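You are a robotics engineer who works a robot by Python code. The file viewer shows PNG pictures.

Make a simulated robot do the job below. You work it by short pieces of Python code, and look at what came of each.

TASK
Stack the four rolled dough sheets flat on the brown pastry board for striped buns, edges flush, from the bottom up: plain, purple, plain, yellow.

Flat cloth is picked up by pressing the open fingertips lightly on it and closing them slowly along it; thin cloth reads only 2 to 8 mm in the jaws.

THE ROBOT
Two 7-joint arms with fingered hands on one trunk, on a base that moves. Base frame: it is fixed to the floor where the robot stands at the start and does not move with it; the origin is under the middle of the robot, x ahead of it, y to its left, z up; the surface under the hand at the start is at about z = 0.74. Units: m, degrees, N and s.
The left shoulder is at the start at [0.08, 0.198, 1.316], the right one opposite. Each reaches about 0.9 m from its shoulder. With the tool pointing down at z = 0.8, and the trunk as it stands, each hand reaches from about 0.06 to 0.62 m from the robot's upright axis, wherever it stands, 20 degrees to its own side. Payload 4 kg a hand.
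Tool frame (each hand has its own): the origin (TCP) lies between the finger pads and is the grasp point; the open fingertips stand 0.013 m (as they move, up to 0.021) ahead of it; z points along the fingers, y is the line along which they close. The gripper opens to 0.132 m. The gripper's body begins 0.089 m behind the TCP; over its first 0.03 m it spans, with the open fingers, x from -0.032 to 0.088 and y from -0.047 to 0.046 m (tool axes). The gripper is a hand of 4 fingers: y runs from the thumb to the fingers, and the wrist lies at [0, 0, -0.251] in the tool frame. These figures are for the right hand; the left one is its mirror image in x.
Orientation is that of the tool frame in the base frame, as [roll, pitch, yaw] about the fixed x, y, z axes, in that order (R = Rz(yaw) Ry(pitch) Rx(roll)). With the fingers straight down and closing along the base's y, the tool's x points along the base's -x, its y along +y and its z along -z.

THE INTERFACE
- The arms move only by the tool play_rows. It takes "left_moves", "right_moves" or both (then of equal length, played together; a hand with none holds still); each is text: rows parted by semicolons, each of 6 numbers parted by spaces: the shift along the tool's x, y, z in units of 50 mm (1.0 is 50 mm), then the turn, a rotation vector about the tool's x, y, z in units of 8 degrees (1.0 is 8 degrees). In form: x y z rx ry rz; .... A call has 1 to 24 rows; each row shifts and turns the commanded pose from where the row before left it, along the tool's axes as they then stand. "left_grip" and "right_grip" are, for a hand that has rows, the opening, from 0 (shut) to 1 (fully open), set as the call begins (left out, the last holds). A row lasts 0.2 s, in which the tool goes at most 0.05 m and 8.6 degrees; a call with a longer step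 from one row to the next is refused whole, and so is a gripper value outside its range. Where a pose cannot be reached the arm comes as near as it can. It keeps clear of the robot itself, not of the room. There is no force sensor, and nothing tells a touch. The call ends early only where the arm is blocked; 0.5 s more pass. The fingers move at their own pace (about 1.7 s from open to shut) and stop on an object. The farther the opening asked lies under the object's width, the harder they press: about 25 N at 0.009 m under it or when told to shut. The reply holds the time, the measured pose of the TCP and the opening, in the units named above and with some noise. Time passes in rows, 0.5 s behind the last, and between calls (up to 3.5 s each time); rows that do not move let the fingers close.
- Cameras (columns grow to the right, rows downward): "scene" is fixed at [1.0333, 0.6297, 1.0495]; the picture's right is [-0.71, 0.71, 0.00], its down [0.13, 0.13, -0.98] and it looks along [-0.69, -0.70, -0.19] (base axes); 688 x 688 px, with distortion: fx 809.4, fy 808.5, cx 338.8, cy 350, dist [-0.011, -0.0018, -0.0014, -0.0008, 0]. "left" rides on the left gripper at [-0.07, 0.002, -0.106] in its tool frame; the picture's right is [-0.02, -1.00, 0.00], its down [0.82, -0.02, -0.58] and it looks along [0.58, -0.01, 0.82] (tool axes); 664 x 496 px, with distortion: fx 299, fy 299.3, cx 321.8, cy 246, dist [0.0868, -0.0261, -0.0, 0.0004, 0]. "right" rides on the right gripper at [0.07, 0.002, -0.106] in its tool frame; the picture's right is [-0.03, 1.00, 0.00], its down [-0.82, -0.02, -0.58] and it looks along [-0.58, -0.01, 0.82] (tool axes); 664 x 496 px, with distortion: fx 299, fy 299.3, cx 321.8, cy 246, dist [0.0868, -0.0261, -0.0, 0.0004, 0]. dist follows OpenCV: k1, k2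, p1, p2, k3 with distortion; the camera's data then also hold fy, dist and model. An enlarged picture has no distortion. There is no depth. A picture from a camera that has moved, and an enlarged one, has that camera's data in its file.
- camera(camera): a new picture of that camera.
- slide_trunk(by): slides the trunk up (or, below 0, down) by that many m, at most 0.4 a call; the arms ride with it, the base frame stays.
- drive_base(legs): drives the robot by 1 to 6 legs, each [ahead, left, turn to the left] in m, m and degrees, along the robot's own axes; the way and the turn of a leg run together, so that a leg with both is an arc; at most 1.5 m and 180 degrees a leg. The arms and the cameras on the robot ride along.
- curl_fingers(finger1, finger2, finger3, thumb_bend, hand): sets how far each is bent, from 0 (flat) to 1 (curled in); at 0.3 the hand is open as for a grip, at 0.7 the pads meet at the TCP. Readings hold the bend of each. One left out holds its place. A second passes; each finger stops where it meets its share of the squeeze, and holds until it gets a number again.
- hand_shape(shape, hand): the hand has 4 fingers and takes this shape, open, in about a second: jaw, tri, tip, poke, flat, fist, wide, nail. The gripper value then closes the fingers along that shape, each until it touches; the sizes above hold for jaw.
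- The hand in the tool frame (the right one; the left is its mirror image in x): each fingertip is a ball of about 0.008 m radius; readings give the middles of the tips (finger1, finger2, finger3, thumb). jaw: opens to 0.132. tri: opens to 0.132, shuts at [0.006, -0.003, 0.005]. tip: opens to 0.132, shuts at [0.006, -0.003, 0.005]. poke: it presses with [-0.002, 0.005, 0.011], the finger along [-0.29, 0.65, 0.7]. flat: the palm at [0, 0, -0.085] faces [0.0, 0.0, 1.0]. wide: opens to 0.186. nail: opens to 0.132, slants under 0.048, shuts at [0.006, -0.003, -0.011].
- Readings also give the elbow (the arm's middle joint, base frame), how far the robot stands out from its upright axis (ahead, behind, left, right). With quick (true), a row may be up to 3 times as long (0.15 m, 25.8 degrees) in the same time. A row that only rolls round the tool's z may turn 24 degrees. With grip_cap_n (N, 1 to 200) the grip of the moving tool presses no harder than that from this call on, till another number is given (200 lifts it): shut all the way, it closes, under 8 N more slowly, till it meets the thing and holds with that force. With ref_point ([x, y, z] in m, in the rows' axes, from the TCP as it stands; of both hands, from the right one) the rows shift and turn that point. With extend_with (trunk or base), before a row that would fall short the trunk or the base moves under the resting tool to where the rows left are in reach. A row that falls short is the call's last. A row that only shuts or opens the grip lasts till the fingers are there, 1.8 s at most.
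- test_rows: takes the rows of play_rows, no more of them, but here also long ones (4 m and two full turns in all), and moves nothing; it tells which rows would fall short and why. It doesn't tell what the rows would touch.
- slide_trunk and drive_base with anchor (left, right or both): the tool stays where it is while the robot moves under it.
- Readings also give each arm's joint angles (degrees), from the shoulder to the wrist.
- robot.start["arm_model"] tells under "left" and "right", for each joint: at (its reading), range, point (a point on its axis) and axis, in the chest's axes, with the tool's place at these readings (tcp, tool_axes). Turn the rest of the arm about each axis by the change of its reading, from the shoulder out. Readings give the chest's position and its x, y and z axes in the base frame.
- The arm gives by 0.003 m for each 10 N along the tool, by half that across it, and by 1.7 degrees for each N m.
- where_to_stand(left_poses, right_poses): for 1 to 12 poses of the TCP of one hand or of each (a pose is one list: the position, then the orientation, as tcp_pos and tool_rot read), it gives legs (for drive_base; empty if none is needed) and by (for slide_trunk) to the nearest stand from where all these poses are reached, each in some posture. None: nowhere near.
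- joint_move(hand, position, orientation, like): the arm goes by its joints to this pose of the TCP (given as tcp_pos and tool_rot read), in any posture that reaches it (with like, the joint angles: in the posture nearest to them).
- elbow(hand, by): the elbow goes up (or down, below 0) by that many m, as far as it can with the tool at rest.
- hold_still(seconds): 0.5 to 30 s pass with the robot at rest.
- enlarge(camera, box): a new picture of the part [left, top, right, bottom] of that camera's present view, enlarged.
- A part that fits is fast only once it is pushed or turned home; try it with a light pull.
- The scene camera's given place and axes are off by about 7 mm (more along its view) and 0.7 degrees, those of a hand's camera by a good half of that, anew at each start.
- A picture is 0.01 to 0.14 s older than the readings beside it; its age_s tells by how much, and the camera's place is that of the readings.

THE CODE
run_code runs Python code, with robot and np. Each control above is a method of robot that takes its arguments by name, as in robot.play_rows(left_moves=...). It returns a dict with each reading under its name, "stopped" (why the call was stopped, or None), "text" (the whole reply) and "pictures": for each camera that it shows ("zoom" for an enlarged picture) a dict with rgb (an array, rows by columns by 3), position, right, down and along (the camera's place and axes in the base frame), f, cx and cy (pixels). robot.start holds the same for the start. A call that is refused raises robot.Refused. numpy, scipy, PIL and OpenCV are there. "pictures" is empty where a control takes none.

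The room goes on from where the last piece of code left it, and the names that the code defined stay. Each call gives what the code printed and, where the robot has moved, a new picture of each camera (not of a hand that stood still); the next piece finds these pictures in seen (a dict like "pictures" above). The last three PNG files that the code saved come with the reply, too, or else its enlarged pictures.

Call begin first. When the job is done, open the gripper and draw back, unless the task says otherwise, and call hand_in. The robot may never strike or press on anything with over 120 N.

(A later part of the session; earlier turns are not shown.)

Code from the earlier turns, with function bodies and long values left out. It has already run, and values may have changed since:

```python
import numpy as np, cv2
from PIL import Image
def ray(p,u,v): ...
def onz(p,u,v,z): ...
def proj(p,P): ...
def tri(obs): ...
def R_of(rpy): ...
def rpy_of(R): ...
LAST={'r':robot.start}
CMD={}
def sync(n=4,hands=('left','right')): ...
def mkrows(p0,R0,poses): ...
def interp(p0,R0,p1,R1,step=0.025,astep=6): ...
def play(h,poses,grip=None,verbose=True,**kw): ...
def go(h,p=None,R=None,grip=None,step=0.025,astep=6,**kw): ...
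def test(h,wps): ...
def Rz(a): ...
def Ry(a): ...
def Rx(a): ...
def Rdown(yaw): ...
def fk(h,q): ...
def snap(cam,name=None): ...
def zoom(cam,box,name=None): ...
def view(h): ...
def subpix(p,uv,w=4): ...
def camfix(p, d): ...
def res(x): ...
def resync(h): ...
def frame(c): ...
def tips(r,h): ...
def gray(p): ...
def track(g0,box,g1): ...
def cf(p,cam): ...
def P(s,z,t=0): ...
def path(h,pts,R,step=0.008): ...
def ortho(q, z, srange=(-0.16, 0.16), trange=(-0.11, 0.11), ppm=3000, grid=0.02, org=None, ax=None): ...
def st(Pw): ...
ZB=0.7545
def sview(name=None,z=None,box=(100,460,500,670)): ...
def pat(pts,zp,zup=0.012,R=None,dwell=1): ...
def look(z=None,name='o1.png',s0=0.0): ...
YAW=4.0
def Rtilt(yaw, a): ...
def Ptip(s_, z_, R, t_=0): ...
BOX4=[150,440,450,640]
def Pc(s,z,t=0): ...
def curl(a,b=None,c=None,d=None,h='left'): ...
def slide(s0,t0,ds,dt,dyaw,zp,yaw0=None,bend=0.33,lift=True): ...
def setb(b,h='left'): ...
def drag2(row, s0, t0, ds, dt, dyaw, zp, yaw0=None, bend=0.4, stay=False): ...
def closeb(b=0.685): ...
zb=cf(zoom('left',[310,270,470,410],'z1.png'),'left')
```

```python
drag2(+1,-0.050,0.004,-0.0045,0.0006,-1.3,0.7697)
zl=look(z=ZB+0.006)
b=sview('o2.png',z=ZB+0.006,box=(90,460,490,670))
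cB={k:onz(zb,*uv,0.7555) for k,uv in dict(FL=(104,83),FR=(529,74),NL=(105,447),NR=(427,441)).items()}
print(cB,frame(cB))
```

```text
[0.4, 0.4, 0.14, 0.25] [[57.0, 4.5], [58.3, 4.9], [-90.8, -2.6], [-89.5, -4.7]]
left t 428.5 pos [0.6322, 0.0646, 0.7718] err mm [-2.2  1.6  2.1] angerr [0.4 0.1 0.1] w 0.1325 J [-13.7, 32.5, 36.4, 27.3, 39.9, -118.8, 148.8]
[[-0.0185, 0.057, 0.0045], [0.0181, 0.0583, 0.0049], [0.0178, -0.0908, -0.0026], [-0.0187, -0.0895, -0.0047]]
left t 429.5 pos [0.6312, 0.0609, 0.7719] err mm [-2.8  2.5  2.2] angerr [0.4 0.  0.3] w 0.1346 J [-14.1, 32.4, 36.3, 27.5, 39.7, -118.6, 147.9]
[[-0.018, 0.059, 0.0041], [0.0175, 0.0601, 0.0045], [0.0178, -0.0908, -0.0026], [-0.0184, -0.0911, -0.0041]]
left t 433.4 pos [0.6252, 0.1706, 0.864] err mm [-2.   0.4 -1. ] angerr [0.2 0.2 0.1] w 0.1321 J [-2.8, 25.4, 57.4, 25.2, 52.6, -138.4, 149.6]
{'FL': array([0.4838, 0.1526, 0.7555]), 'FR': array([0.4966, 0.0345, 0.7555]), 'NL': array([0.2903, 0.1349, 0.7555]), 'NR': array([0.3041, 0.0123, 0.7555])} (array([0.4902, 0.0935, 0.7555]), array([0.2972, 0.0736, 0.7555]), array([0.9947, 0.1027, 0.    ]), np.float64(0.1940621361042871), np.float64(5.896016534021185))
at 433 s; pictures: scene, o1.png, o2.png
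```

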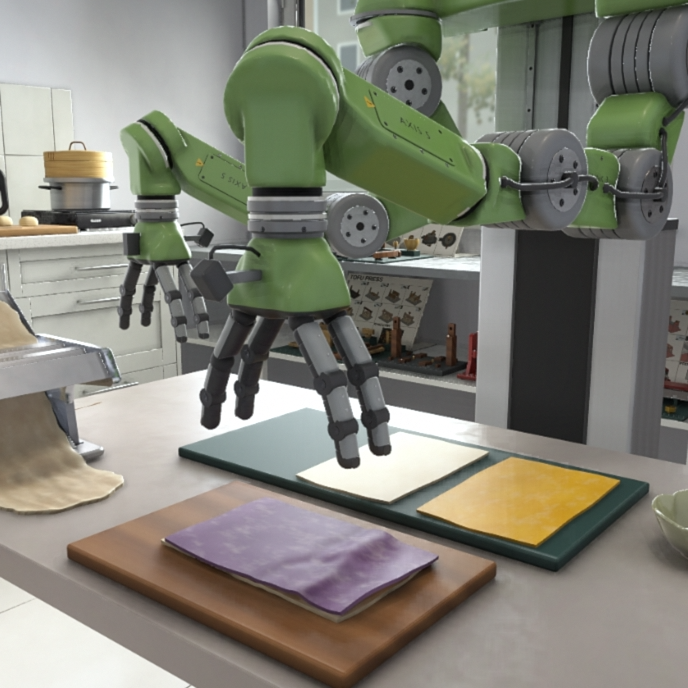

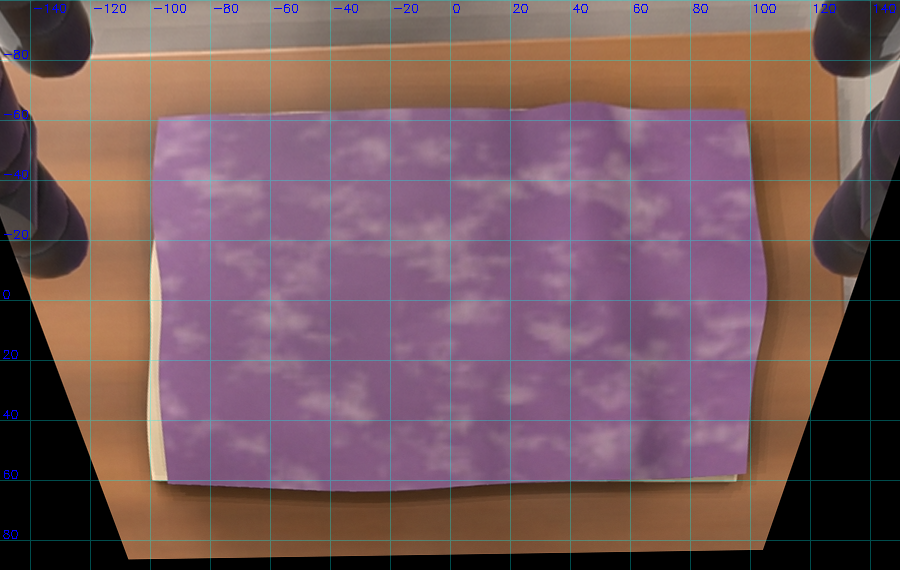

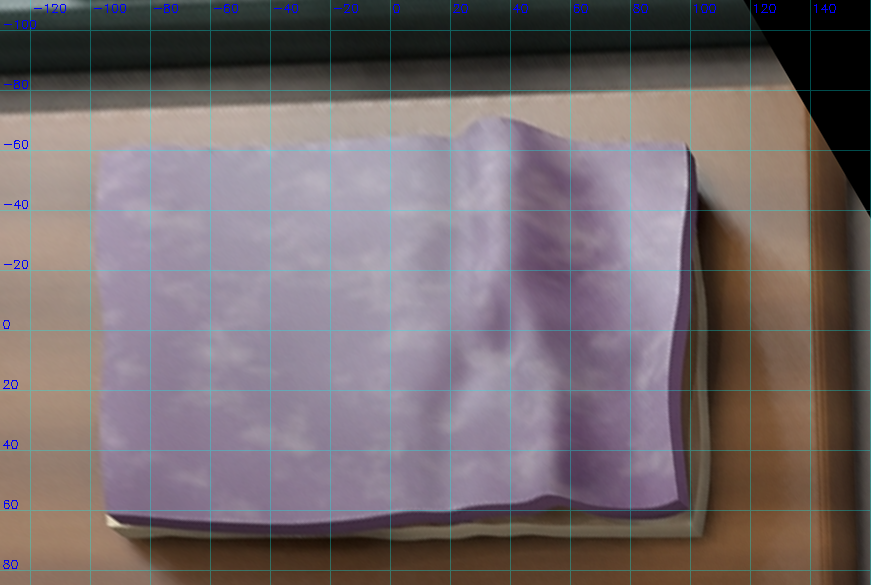

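```python
drag2(+1,-0.045,0.008,-0.0075,0.0005,-2.0,0.7700)
zl=look(z=ZB+0.006)
b=sview('o2.png',z=ZB+0.006,box=(90,460,490,670))
```

```text
[0.4, 0.4, 0.14, 0.24] [[57.3, 5.1], [57.7, 4.9], [-90.5, -2.9], [-90.6, -4.5]]
left t 441.3 pos [0.6361, 0.0683, 0.7718] err mm [-2.3  0.   1.8] angerr [0.2 0.4 0.1] w 0.134 J [-13.0, 34.0, 37.1, 24.4, 39.5, -117.9, 147.9]
[[-0.0179, 0.0573, 0.0051], [0.0175, 0.0577, 0.0049], [0.0182, -0.0914, -0.0032], [-0.0192, -0.0906, -0.0045]]
left t 442.8 pos [0.6355, 0.064, 0.7718] err mm [-1.9  3.3  1.8] angerr [0.6 0.1 0.2] w 0.1371 J [-13.7, 33.6, 37.2, 24.7, 39.3, -117.8, 146.5]
[[-0.0177, 0.0609, 0.0051], [0.0183, 0.0607, 0.005], [0.0182, -0.0914, -0.0032], [-0.0192, -0.0906, -0.0045]]
left t 446.7 pos [0.6233, 0.171, 0.8643] err mm [-3.9  0.8 -0.7] angerr [-0.2  0.1  0. ] w 0.1315 J [-2.7, 24.4, 60.5, 23.2, 52.7, -138.0, 149.2]
at 447 s; pictures: scene, o1.png, o2.png
```

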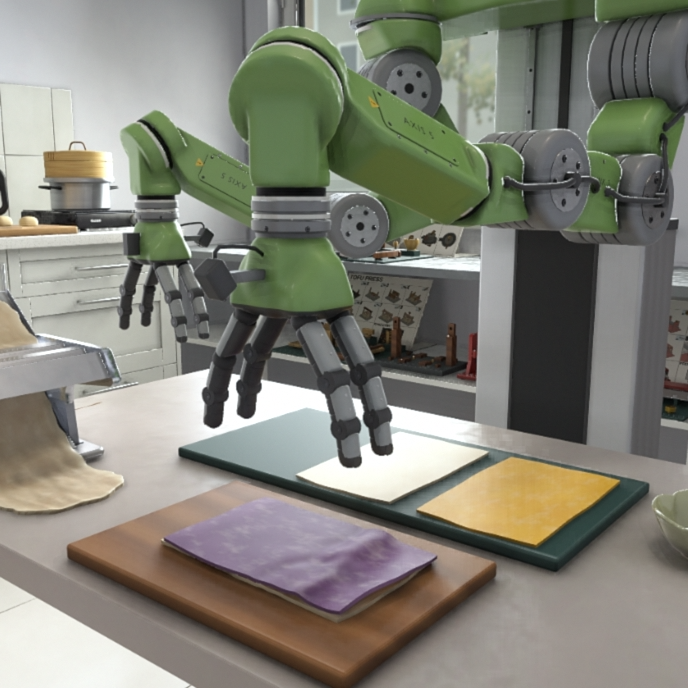

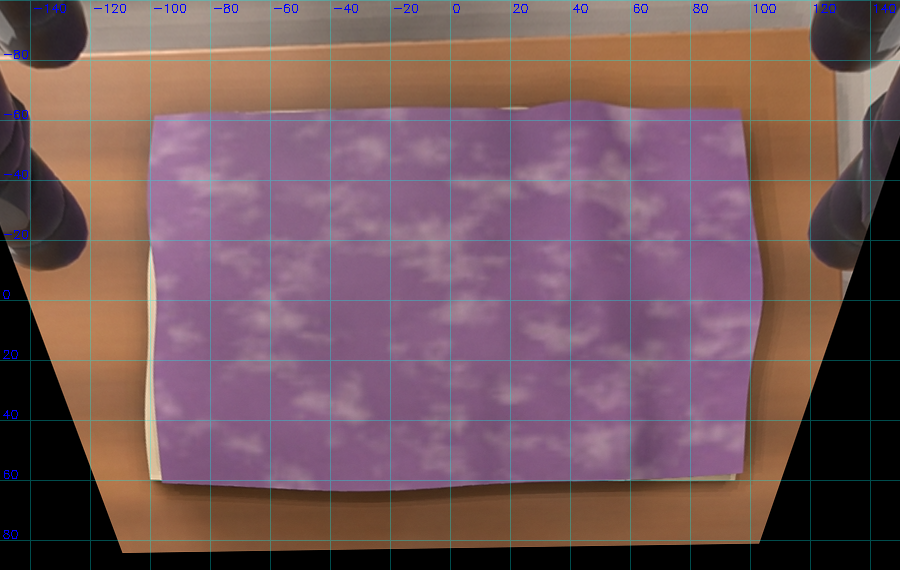

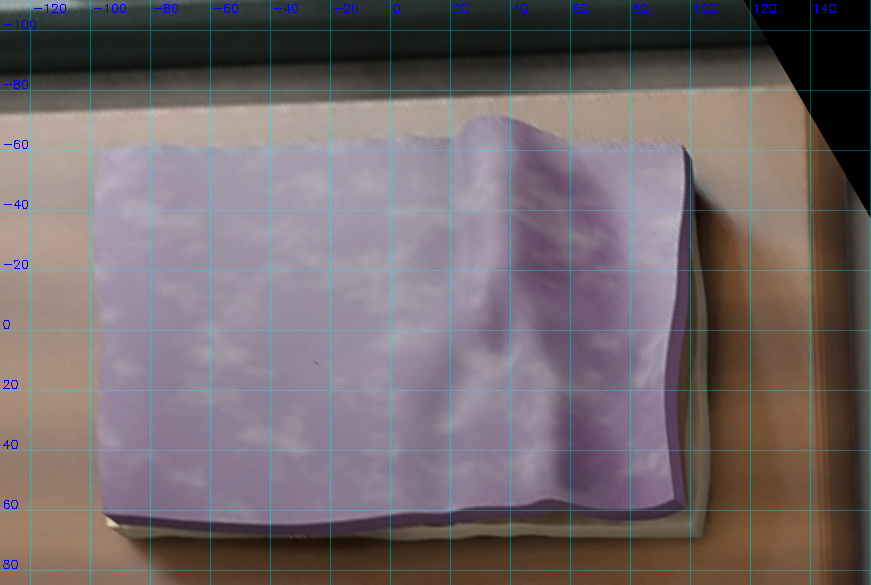

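```python
r=robot.slide_trunk(by=0.115,anchor='left');print(r['chest position'],r['left_joint angles'],r['right_tcp_pos'])
resync('left')
F,N,u,L,ang=frame(cB); vv=np.array([-u[1],u[0],0])
PK=F-u*0.058
go('left',[0.53,0.13,0.87],Rdown(-40))
go('left',[PK[0],PK[1],0.84],Rdown(ang-90),grip_cap_n=40)
setb([0.49]*4)
r=go('left',[PK[0],PK[1],0.80],step=0.012)
zl=cf(snap('left'),'left')
Image.fromarray(ortho(zl,0.7555,srange=(-0.15,0.08),trange=(-0.08,0.08),org=r['left_tcp_pos'],ax=(u,-vv),grid=0.01)).save('o1.png')
print(r['left_tool_rot'],ang)
```

```text
[0.0035, 0.0007, 1.297] [-2.7, 22.8, 45.5, 28.8, 40.8, -119.6, 137.3] [0.3988, -0.3599, 0.9685]
left t 452.0 pos [0.5292, 0.1284, 0.8718] err mm [-0.8 -1.6  1.8] angerr [ 0.1 -0.2 -0.3] w 0.1315 J [-8.8, -4.9, 64.3, 45.5, 48.2, -132.0, 106.9]
left t 454.1 pos [0.4326, 0.0862, 0.8407] err mm [ 0.1 -1.4  0.7] angerr [ 0.3 -0.1  0.2] w 0.1315 J [-17.8, -25.2, 65.5, 65.9, 49.7, -134.5, 73.8]
[0.49, 0.49, 0.49, 0.49] [[43.2, 6.3], [42.8, 5.3], [-43.3, 5.5], [-43.8, 6.1]]
left t 457.4 pos [0.4314, 0.0888, 0.7996] err mm [-1.1  1.2 -0.4] angerr [ 0.3 -0.1  0.3] w 0.0709 J [-17.5, -23.2, 58.5, 65.7, 44.3, -126.1, 68.2]
[179.9, -0.3, 96.2] 5.896016534021185
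at 457 s; pictures: scene, right, left, o1.png
```

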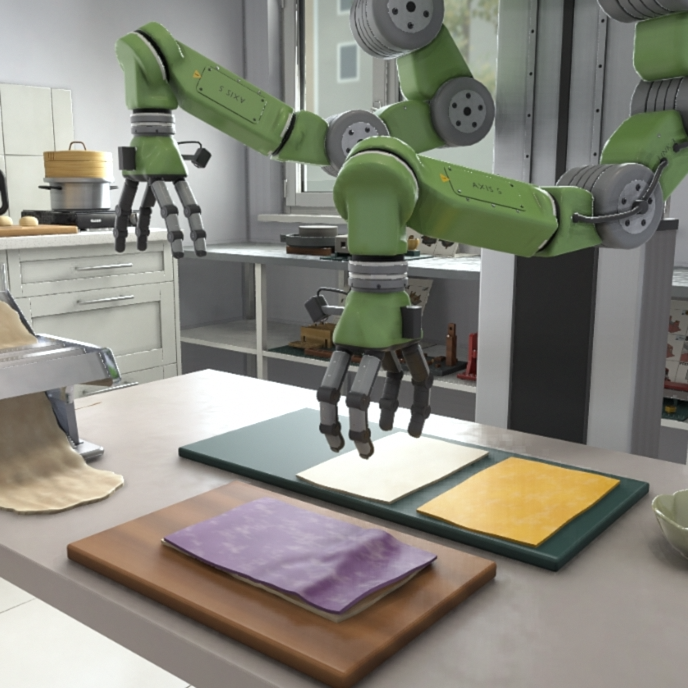

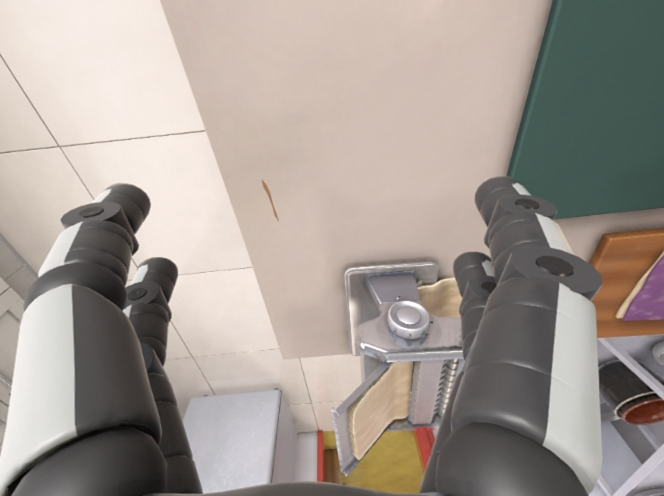

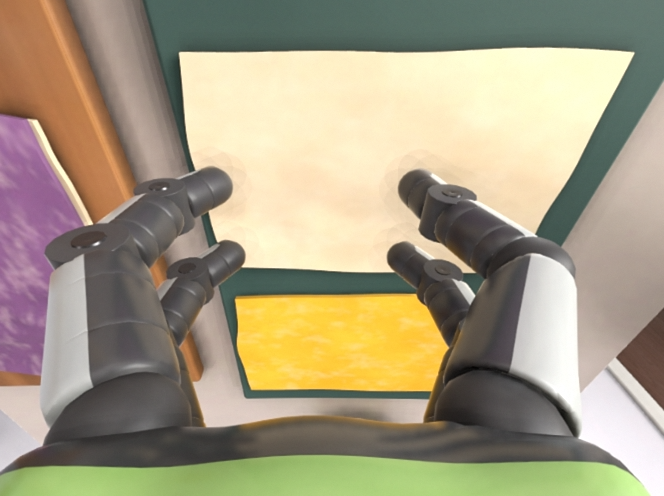

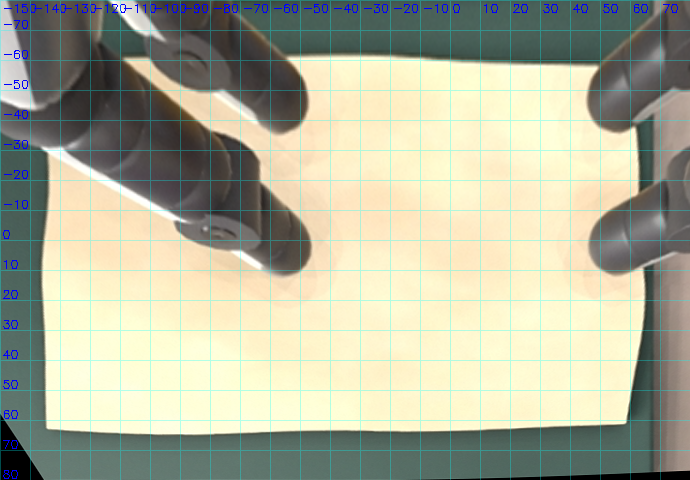

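```python
p=CMD['left'][0].copy()+u*0.002-vv*0.001
r=go('left',[p[0],p[1],0.775],step=0.008)
r=go('left',[p[0],p[1],0.7668],step=0.003);print(r['left_fingertips'])
BOXP=[285,380,495,520]
curl(0.54,0.54,0.54,0.54)
zoom('scene',BOXP,'z1.png')
curl(0.58,0.58,0.58,0.58)
zoom('scene',BOXP,'z2.png')
```

```text
left t 458.7 pos [0.4342, 0.086, 0.7751] err mm [-0.4 -0.8  0.1] angerr [ 0.3 -0.2  0.3] w 0.0708 J [-17.6, -21.2, 55.0, 62.9, 40.2, -119.3, 64.2]
left t 459.5 pos [0.4337, 0.0862, 0.7687] err mm [-0.9 -0.6  1.9] angerr [ 0.2 -0.3  0.3] w 0.0704 J [-17.6, -21.0, 54.1, 62.8, 39.4, -117.8, 63.4]
[[-0.0183, 0.0432, 0.0063], [0.0182, 0.0428, 0.0053], [0.0182, -0.0433, 0.0044], [-0.0185, -0.0438, 0.0061]]
460.4 [0.52, 0.53, 0.51, 0.54] [[38.4, 5.7], [34.8, 4.7], [-39.1, 5.8], [-34.6, 5.9]] [0.4335, 0.0866, 0.7689]
461.4 [0.54, 0.57, 0.56, 0.58] [[33.2, 5.6], [30.1, 6.2], [-30.7, 5.1], [-29.2, 6.2]] [0.4341, 0.0867, 0.769]
at 461 s; pictures: scene, left, z1.png, z2.png
```

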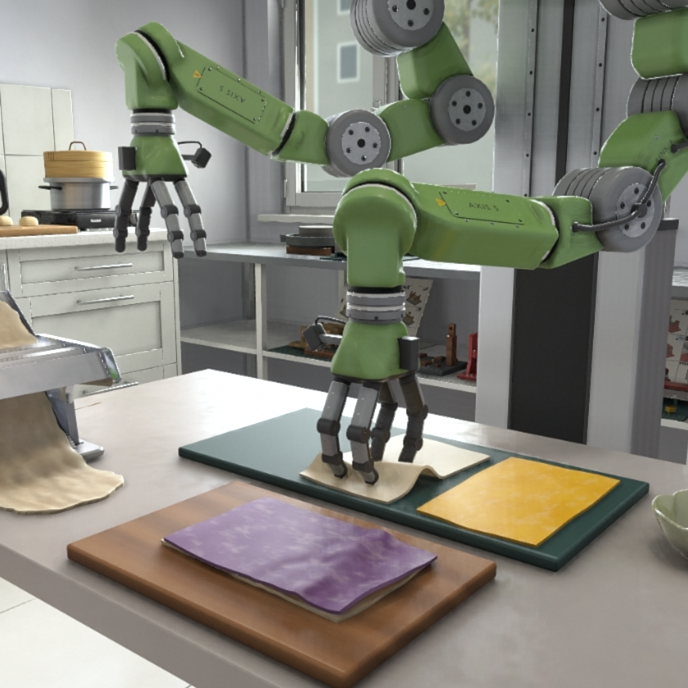

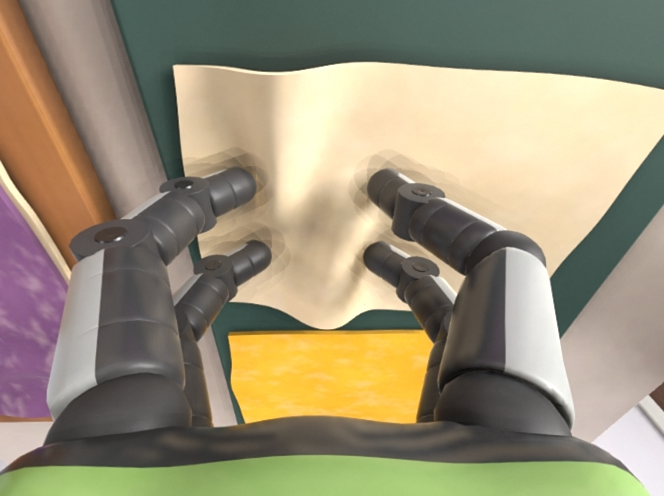

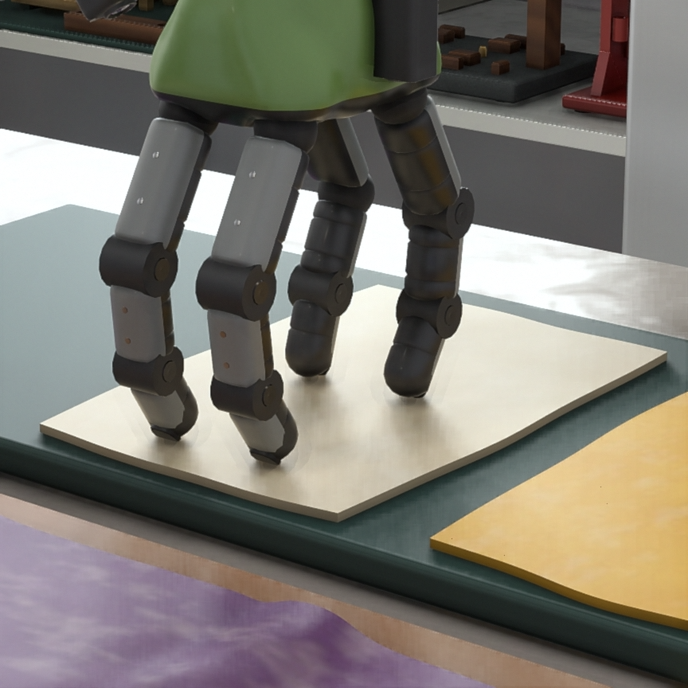

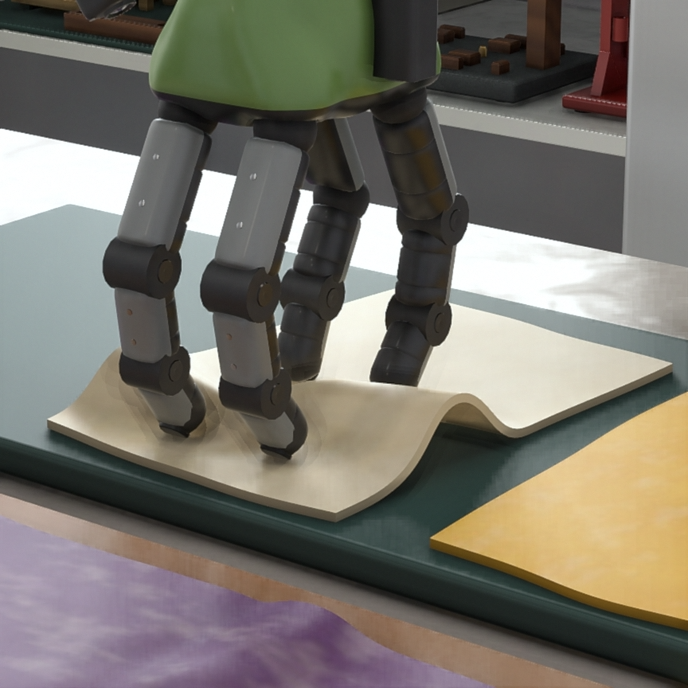

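```python
curl(0.62,0.62,0.62,0.62)
zoom('scene',BOXP,'z1.png')
curl(0.66,0.66,0.66,0.66)
zoom('scene',BOXP,'z2.png')
```

```text
462.3 [0.61, 0.61, 0.61, 0.62] [[23.0, 6.8], [22.8, 6.4], [-21.8, 5.6], [-22.0, 5.9]] [0.4338, 0.0865, 0.769]
463.2 [0.65, 0.65, 0.64, 0.67] [[15.7, 5.1], [15.1, 5.8], [-17.5, 6.2], [-14.5, 5.6]] [0.4329, 0.0863, 0.7694]
at 463 s; pictures: scene, left, z1.png, z2.png
```

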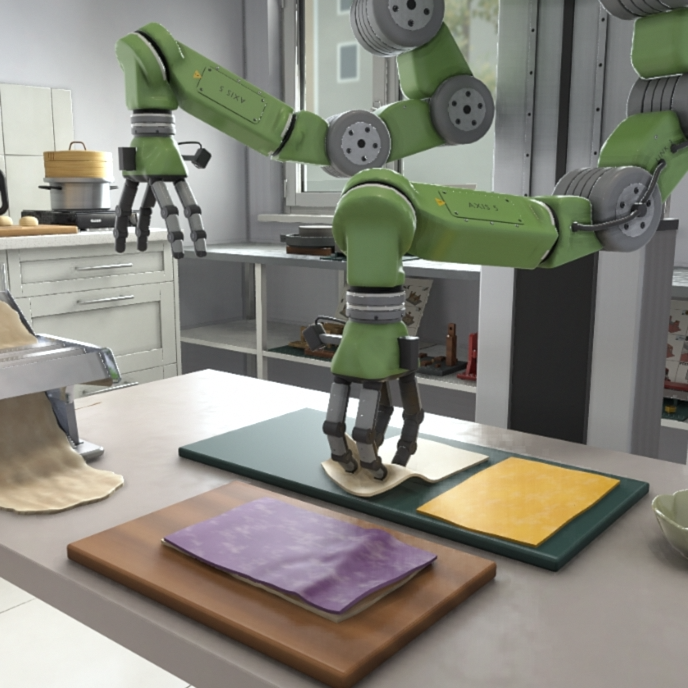

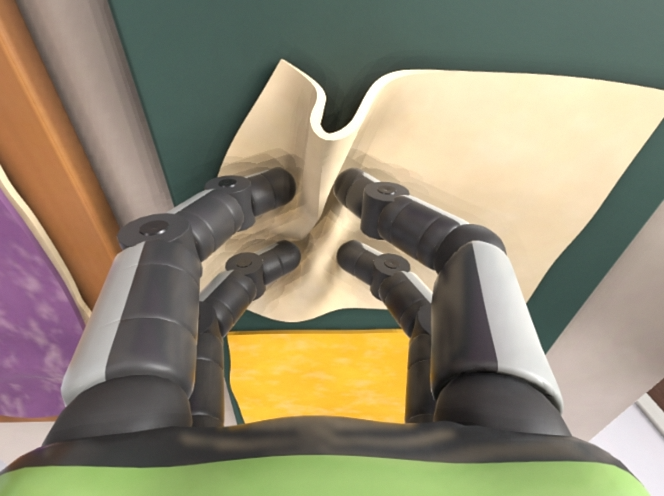

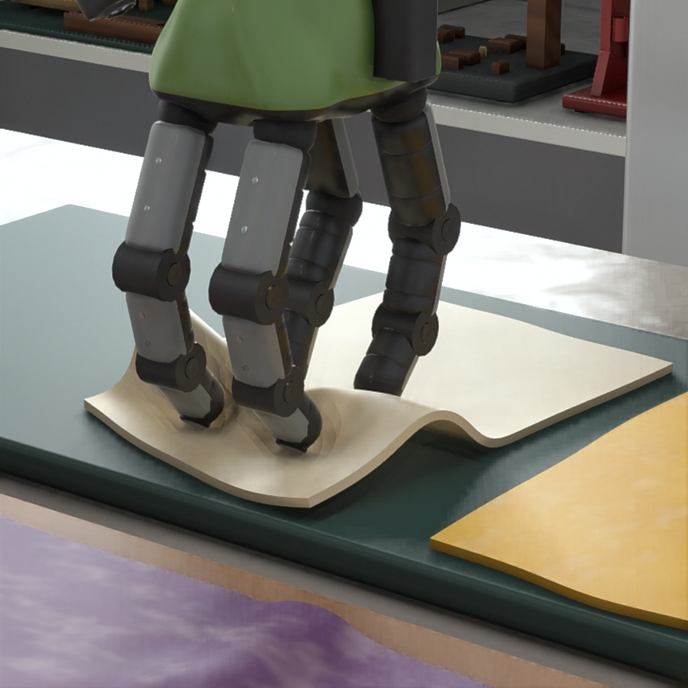

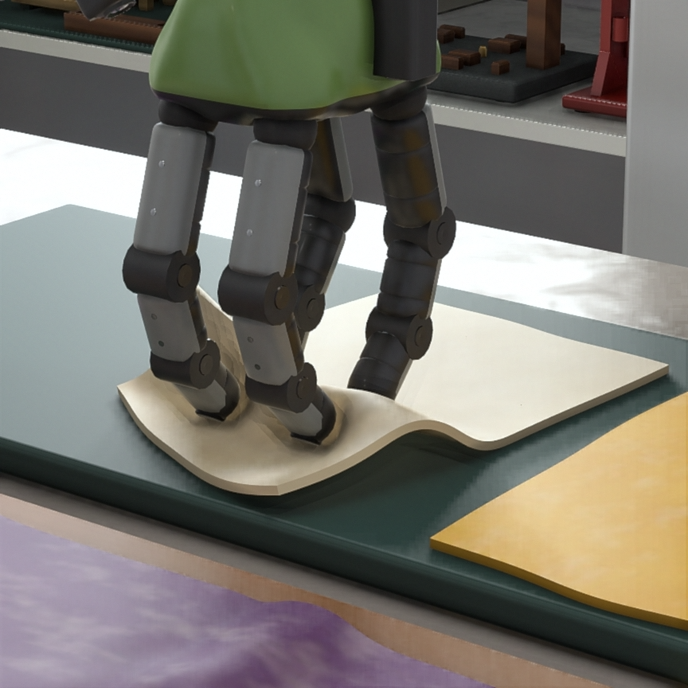

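```python
pB,RB=CMD['left'][0].copy(),CMD['left'][1].copy()
def rock(a,piv):  # turn about tool y through the pivot (tool coords)
    R=RB@Ry(a); return pB+RB@piv-R@piv,R
piv=np.array([-0.018,0,0.013])
q,R=rock(7,piv);print((q+R@np.array([0.018,0,0.013]))[2],(q+R@np.array([-0.018,0,0.013]))[2])
r=go('left',q,R,astep=2)
curl(None,0.55,0.53,None)
r=robot.hold_still(seconds=0.5)
zl=cf(snap('left'),'left')
Image.fromarray(ortho(zl,0.7555,srange=(-0.15,0.08),trange=(-0.08,0.08),org=r['left_tcp_pos'],ax=(u,-vv),grid=0.01)).save('o1.png')
zoom('scene',BOXP,'z1.png')
```

```text
0.7581872963625853 0.7538
left t 464.3 pos [0.433, 0.0843, 0.7712] err mm [-1.8 -0.8  2.3] angerr [-0.3 -0.2  0.2] w 0.0151 J [-21.9, -18.3, 54.5, 59.1, 35.7, -121.6, 69.1]
465.5 [0.65, 0.55, 0.53, 0.67] [[15.7, 5.1], [32.3, 6.5], [-34.9, 6.1], [-14.9, 6.1]] [0.433, 0.084, 0.7713]
at 466 s; pictures: scene, left, o1.png, z1.png
```

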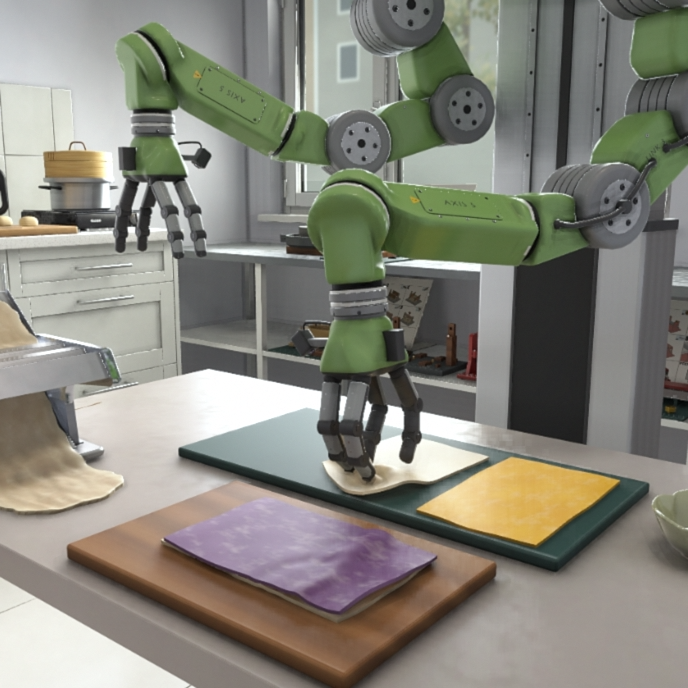

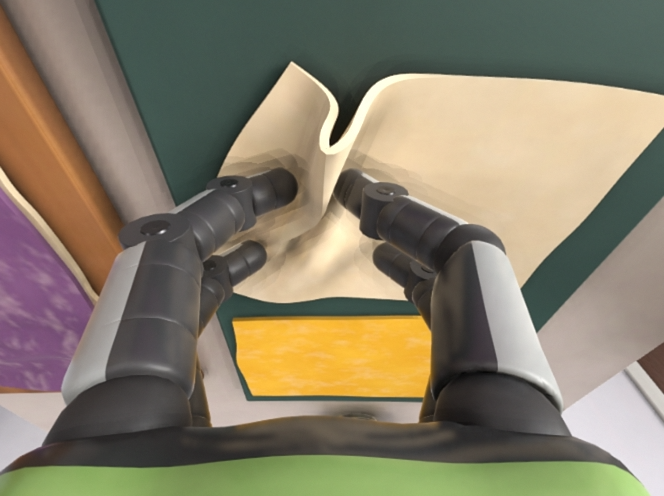

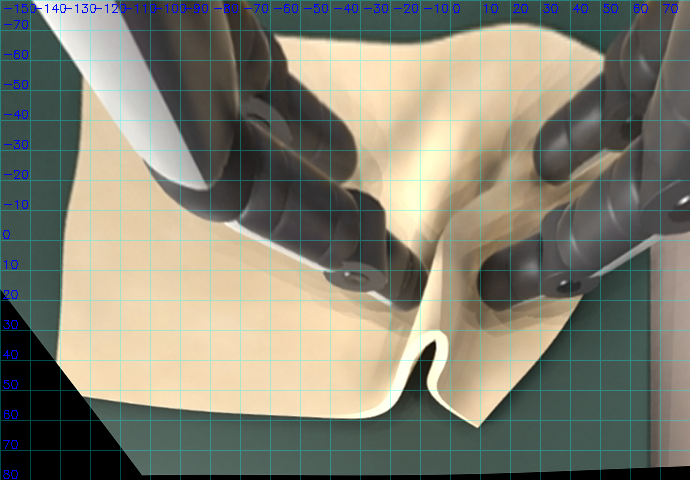

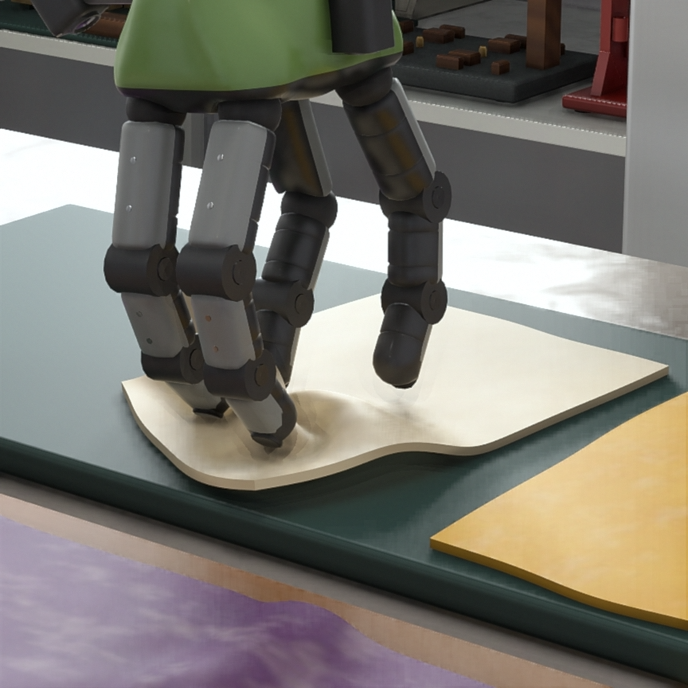

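```python
q,R=rock(-1.5,piv)
r=go('left',q-np.array([0,0,0.0005]),R,astep=2)
curl(None,0.60,0.585,None)
zoom('scene',BOXP,'z1.png')
curl(None,0.65,0.645,None)
zoom('scene',BOXP,'z2.png')
```

```text
left t 467.6 pos [0.4343, 0.0854, 0.7683] err mm [-0.3 -1.7  2.5] angerr [ 0.5 -0.1 -0.1] w 0.0142 J [-16.9, -21.5, 54.4, 63.0, 40.2, -117.0, 62.1]
468.4 [0.66, 0.58, 0.54, 0.67] [[15.8, 6.0], [28.2, 6.6], [-33.9, 6.4], [-14.8, 5.7]] [0.434, 0.0852, 0.7685]
469.6 [0.66, 0.64, 0.57, 0.67] [[15.8, 6.0], [18.3, 5.0], [-29.4, 6.9], [-14.8, 5.7]] [0.4322, 0.0845, 0.7696]
at 470 s; pictures: scene, left, z1.png, z2.png
```

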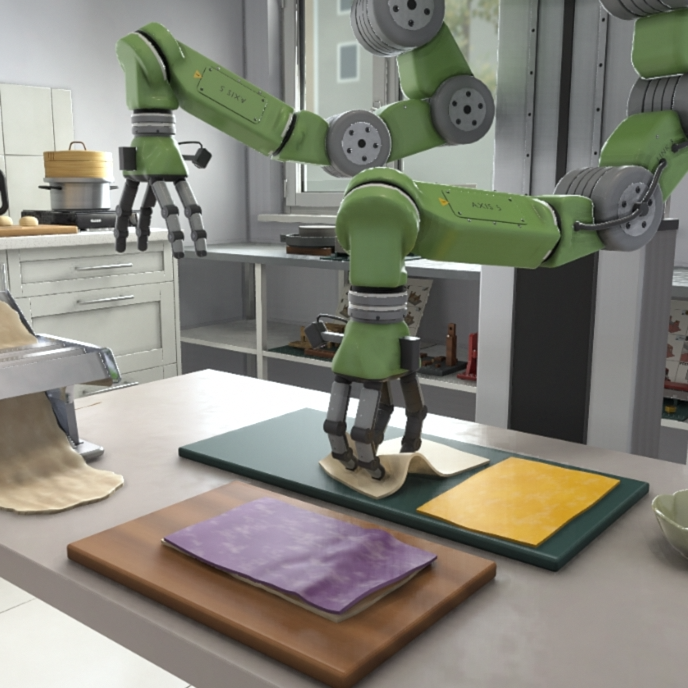

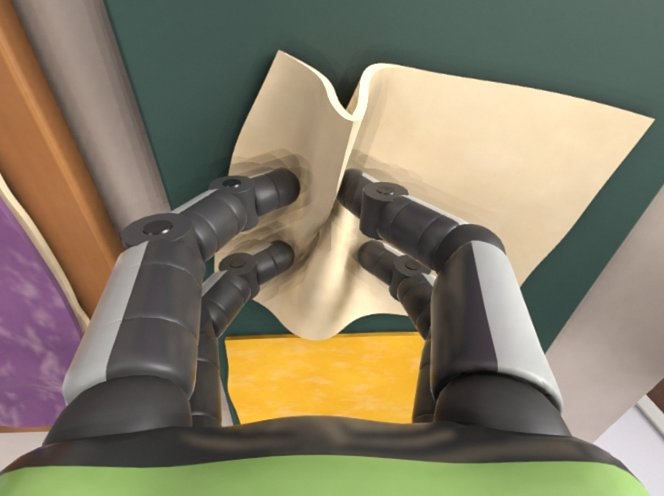

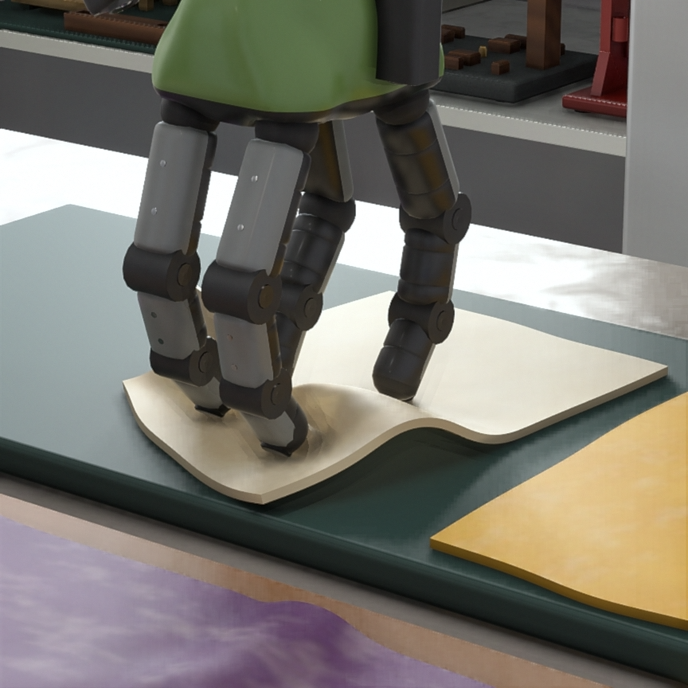

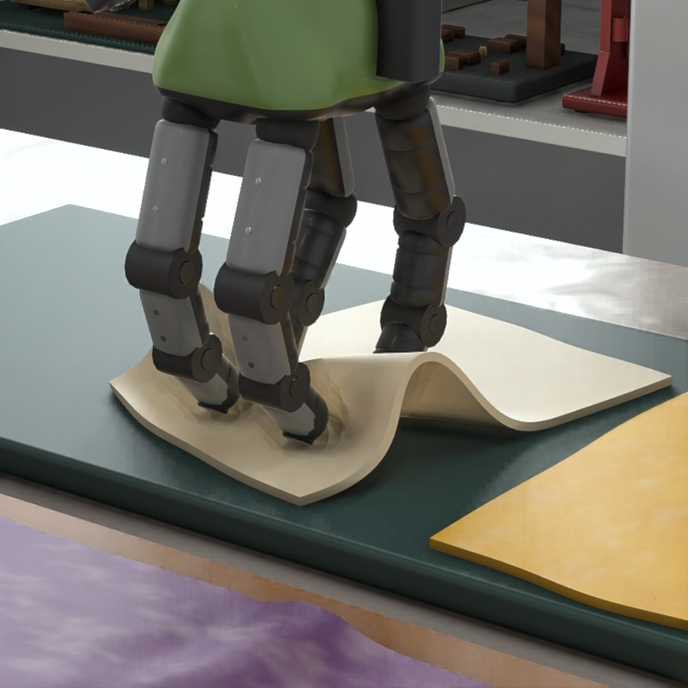

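```python
q,R=rock(-0.5,piv)
r=go('left',q+np.array([0,0,0.0003]),R,astep=2)
curl(None,0.66,0.62,None)
curl(None,None,0.66,None)
zoom('scene',BOXP,'z1.png')
```

```text
left t 470.2 pos [0.4324, 0.0845, 0.7701] err mm [-2.2 -2.4  3.2] angerr [0.1 0.5 0.2] w 0.0142 J [-17.3, -20.8, 54.8, 61.8, 40.4, -118.3, 63.5]
471.0 [0.66, 0.64, 0.58, 0.67] [[14.3, 5.8], [16.4, 6.4], [-28.3, 7.5], [-15.5, 5.2]] [0.4328, 0.0846, 0.77]
471.9 [0.66, 0.65, 0.6, 0.67] [[15.4, 6.3], [16.5, 6.0], [-24.5, 6.9], [-14.1, 5.3]] [0.432, 0.0845, 0.7705]
at 472 s; pictures: scene, z1.png
```

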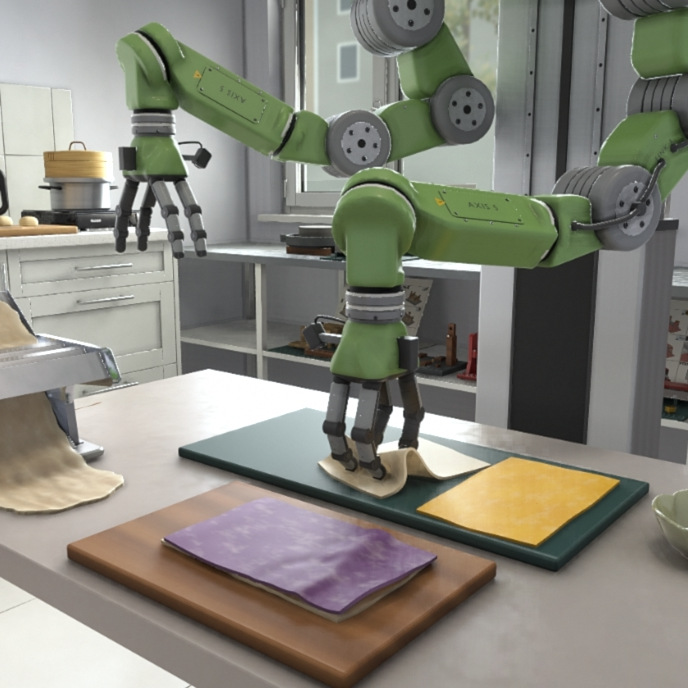

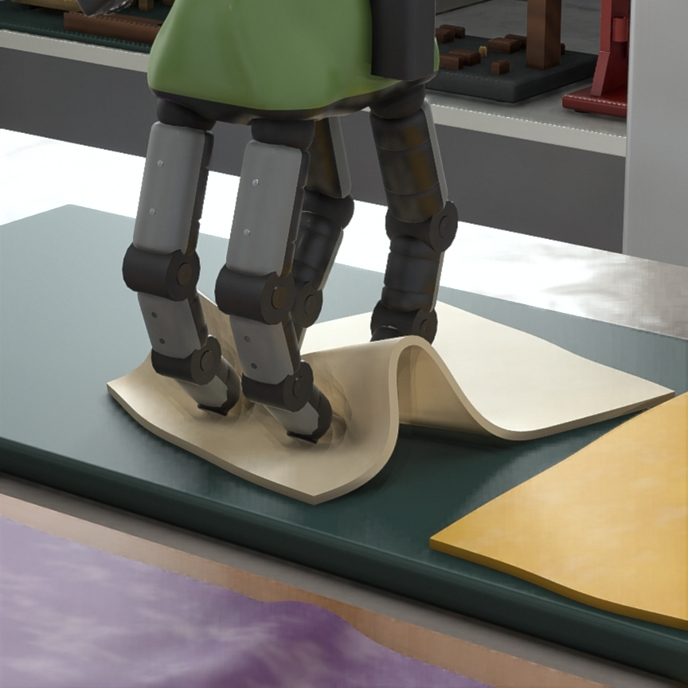

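```python
r=go('left',pB+np.array([0,0,0.0028]),RB,astep=2);print(r['left_fingertips'])
curl(0.675,0.675,0.675,0.675)
zoom('scene',BOXP,'z1.png')
r=go('left',grip=0.0,grip_cap_n=14);print(r['left_fingertips'])
r=robot.hold_still(seconds=0.7);print(r['left_grip_width'],r['left_fingertips'])
zoom('scene',BOXP,'z2.png')
snap('left','z3.png')
```

```text
left t 472.9 pos [0.4343, 0.0863, 0.7693] err mm [-0.3 -0.5 -0.3] angerr [0.2 0.1 0.3] w 0.0141 J [-17.6, -21.2, 55.0, 62.2, 39.9, -118.3, 63.7]
[[-0.0181, 0.0133, 0.0065], [0.0175, 0.0156, 0.0059], [0.0176, -0.0162, 0.0061], [-0.0186, -0.0147, 0.0056]]
473.8 [0.67, 0.66, 0.66, 0.68] [[12.6, 6.1], [15.6, 5.9], [-14.3, 5.4], [-13.0, 5.7]] [0.4338, 0.0863, 0.7694]
left t 474.5 pos [0.4339, 0.0863, 0.7696] err mm [-0.7 -0.5 -0. ] angerr [0.2 0.  0.3] w 0.0014 J [-17.6, -21.3, 55.0, 62.3, 39.8, -118.2, 63.6]
[[-0.0182, 0.011, 0.0078], [0.0183, 0.0111, 0.0058], [0.0179, -0.0112, 0.0073], [-0.0195, -0.012, 0.0063]]
0.0021 [[-0.0178, 0.0104, 0.0057], [0.0176, 0.0089, 0.0062], [0.0181, -0.0091, 0.0057], [-0.0196, -0.0099, 0.0062]]
at 475 s; pictures: scene, left, z1.png, z2.png, z3.png
```

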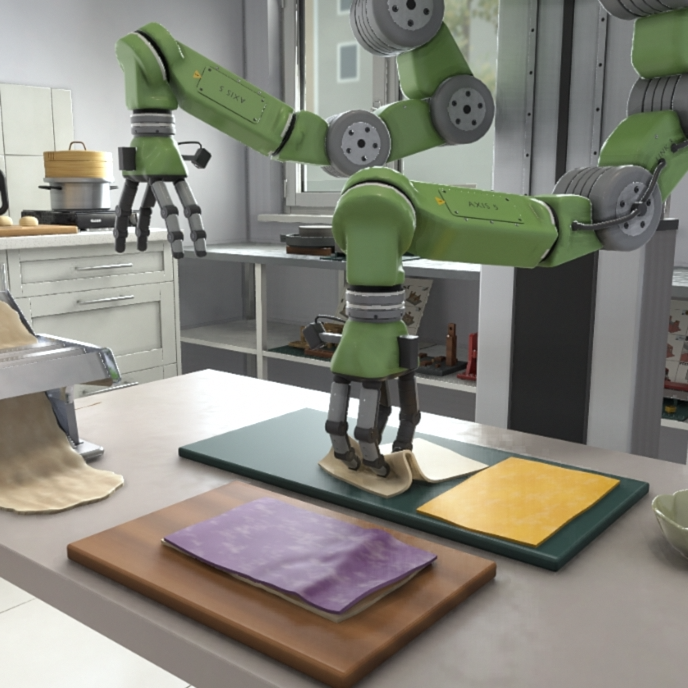

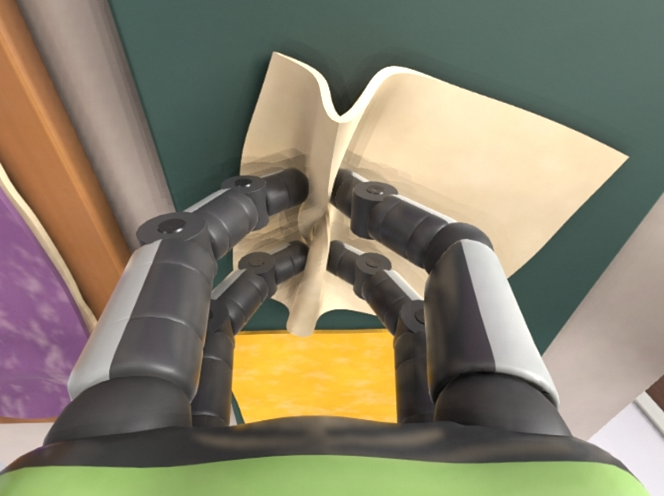

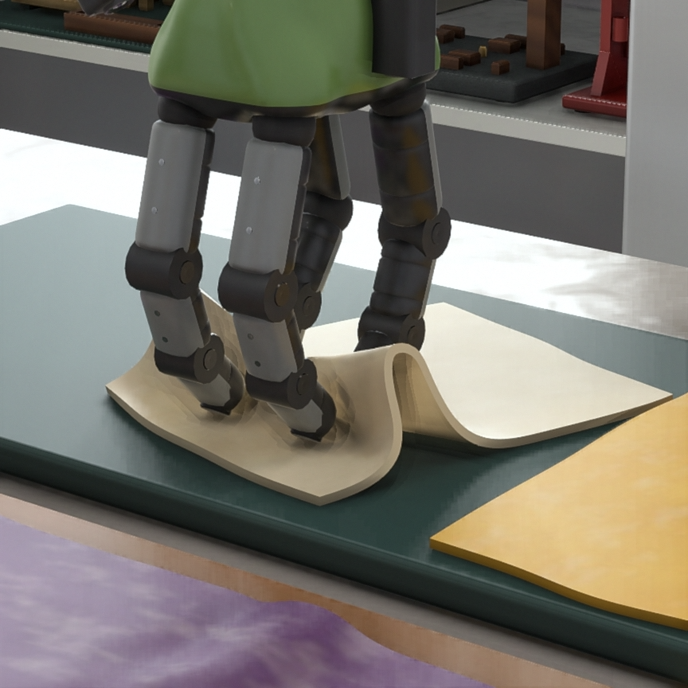

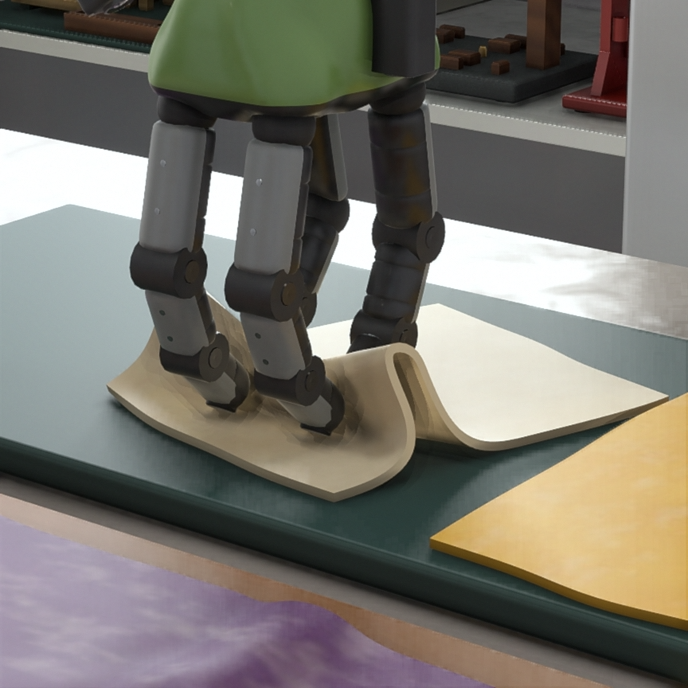

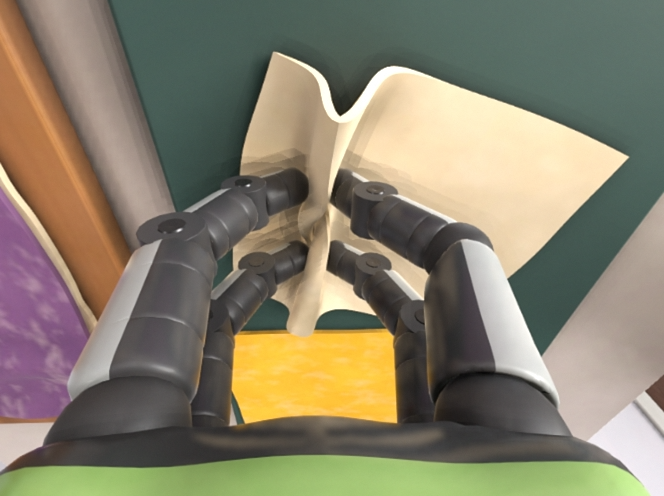

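```python
zl=cf(snap('left'),'left'); zs=cf(zoom('scene',BOXP),'scene')
r=LAST['r'];T=np.array(CMD['left'][0]);Rr=CMD['left'][1]
c1=onz(zl,628,157,0.7555);c2=onz(zs,667,396,0.7555);c3=onz(zs,438,304,0.7555)
print((c1-T)@Rr,(c2-T)@Rr,(c3-T)@Rr,(onz(zl,273,52,0.7555)-T)@Rr,(onz(zs,336,497,0.7555)-T)@Rr)
r=go('left',pB+[0,-0.003,0.02],step=0.003);print(r['left_fingertips'])
r=go('left',pB+[0,-0.015,0.085],step=0.008)
r=go('left',pB+[0.01,-0.015,0.155],step=0.008);print(r['left_fingertips'])
robot.hold_still(seconds=1.5)
zs=cf(zoom('scene',[260,280,490,510],'z1.png'),'scene');lq=cf(snap('left','z2.png'),'left')
```

```text
[-0.0304 -0.1322  0.0141] [ 0.0856 -0.0929  0.0141] [-0.0277 -0.1288  0.0141] [-0.0665  0.0129  0.0141] [0.0522 0.0481 0.0141]
left t 476.9 pos [0.4338, 0.083, 0.787] err mm [-0.8 -0.8  0.2] angerr [0.2 0.  0.3] w 0.0021 J [-17.9, -22.2, 57.8, 62.5, 41.7, -121.4, 65.8]
[[-0.0178, 0.0104, 0.0057], [0.018, 0.0089, 0.0051], [0.0181, -0.0091, 0.0057], [-0.0196, -0.0099, 0.0062]]
left t 479.1 pos [0.4335, 0.0711, 0.8519] err mm [-1.1 -0.7  0.1] angerr [0.1 0.  0.2] w 0.0021 J [-19.7, -25.5, 70.0, 61.1, 49.4, -133.7, 75.3]
left t 481.3 pos [0.4437, 0.0712, 0.9215] err mm [-0.9 -0.6 -0.3] angerr [ 0.1 -0.1  0.3] w 0.0021 J [-19.3, -26.3, 84.3, 54.4, 59.5, -147.2, 85.0]
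[[-0.0178, 0.0104, 0.0057], [0.018, 0.0089, 0.0051], [0.0181, -0.0091, 0.0057], [-0.0196, -0.0099, 0.0062]]
at 483 s; pictures: scene, left, z1.png, z2.png
```

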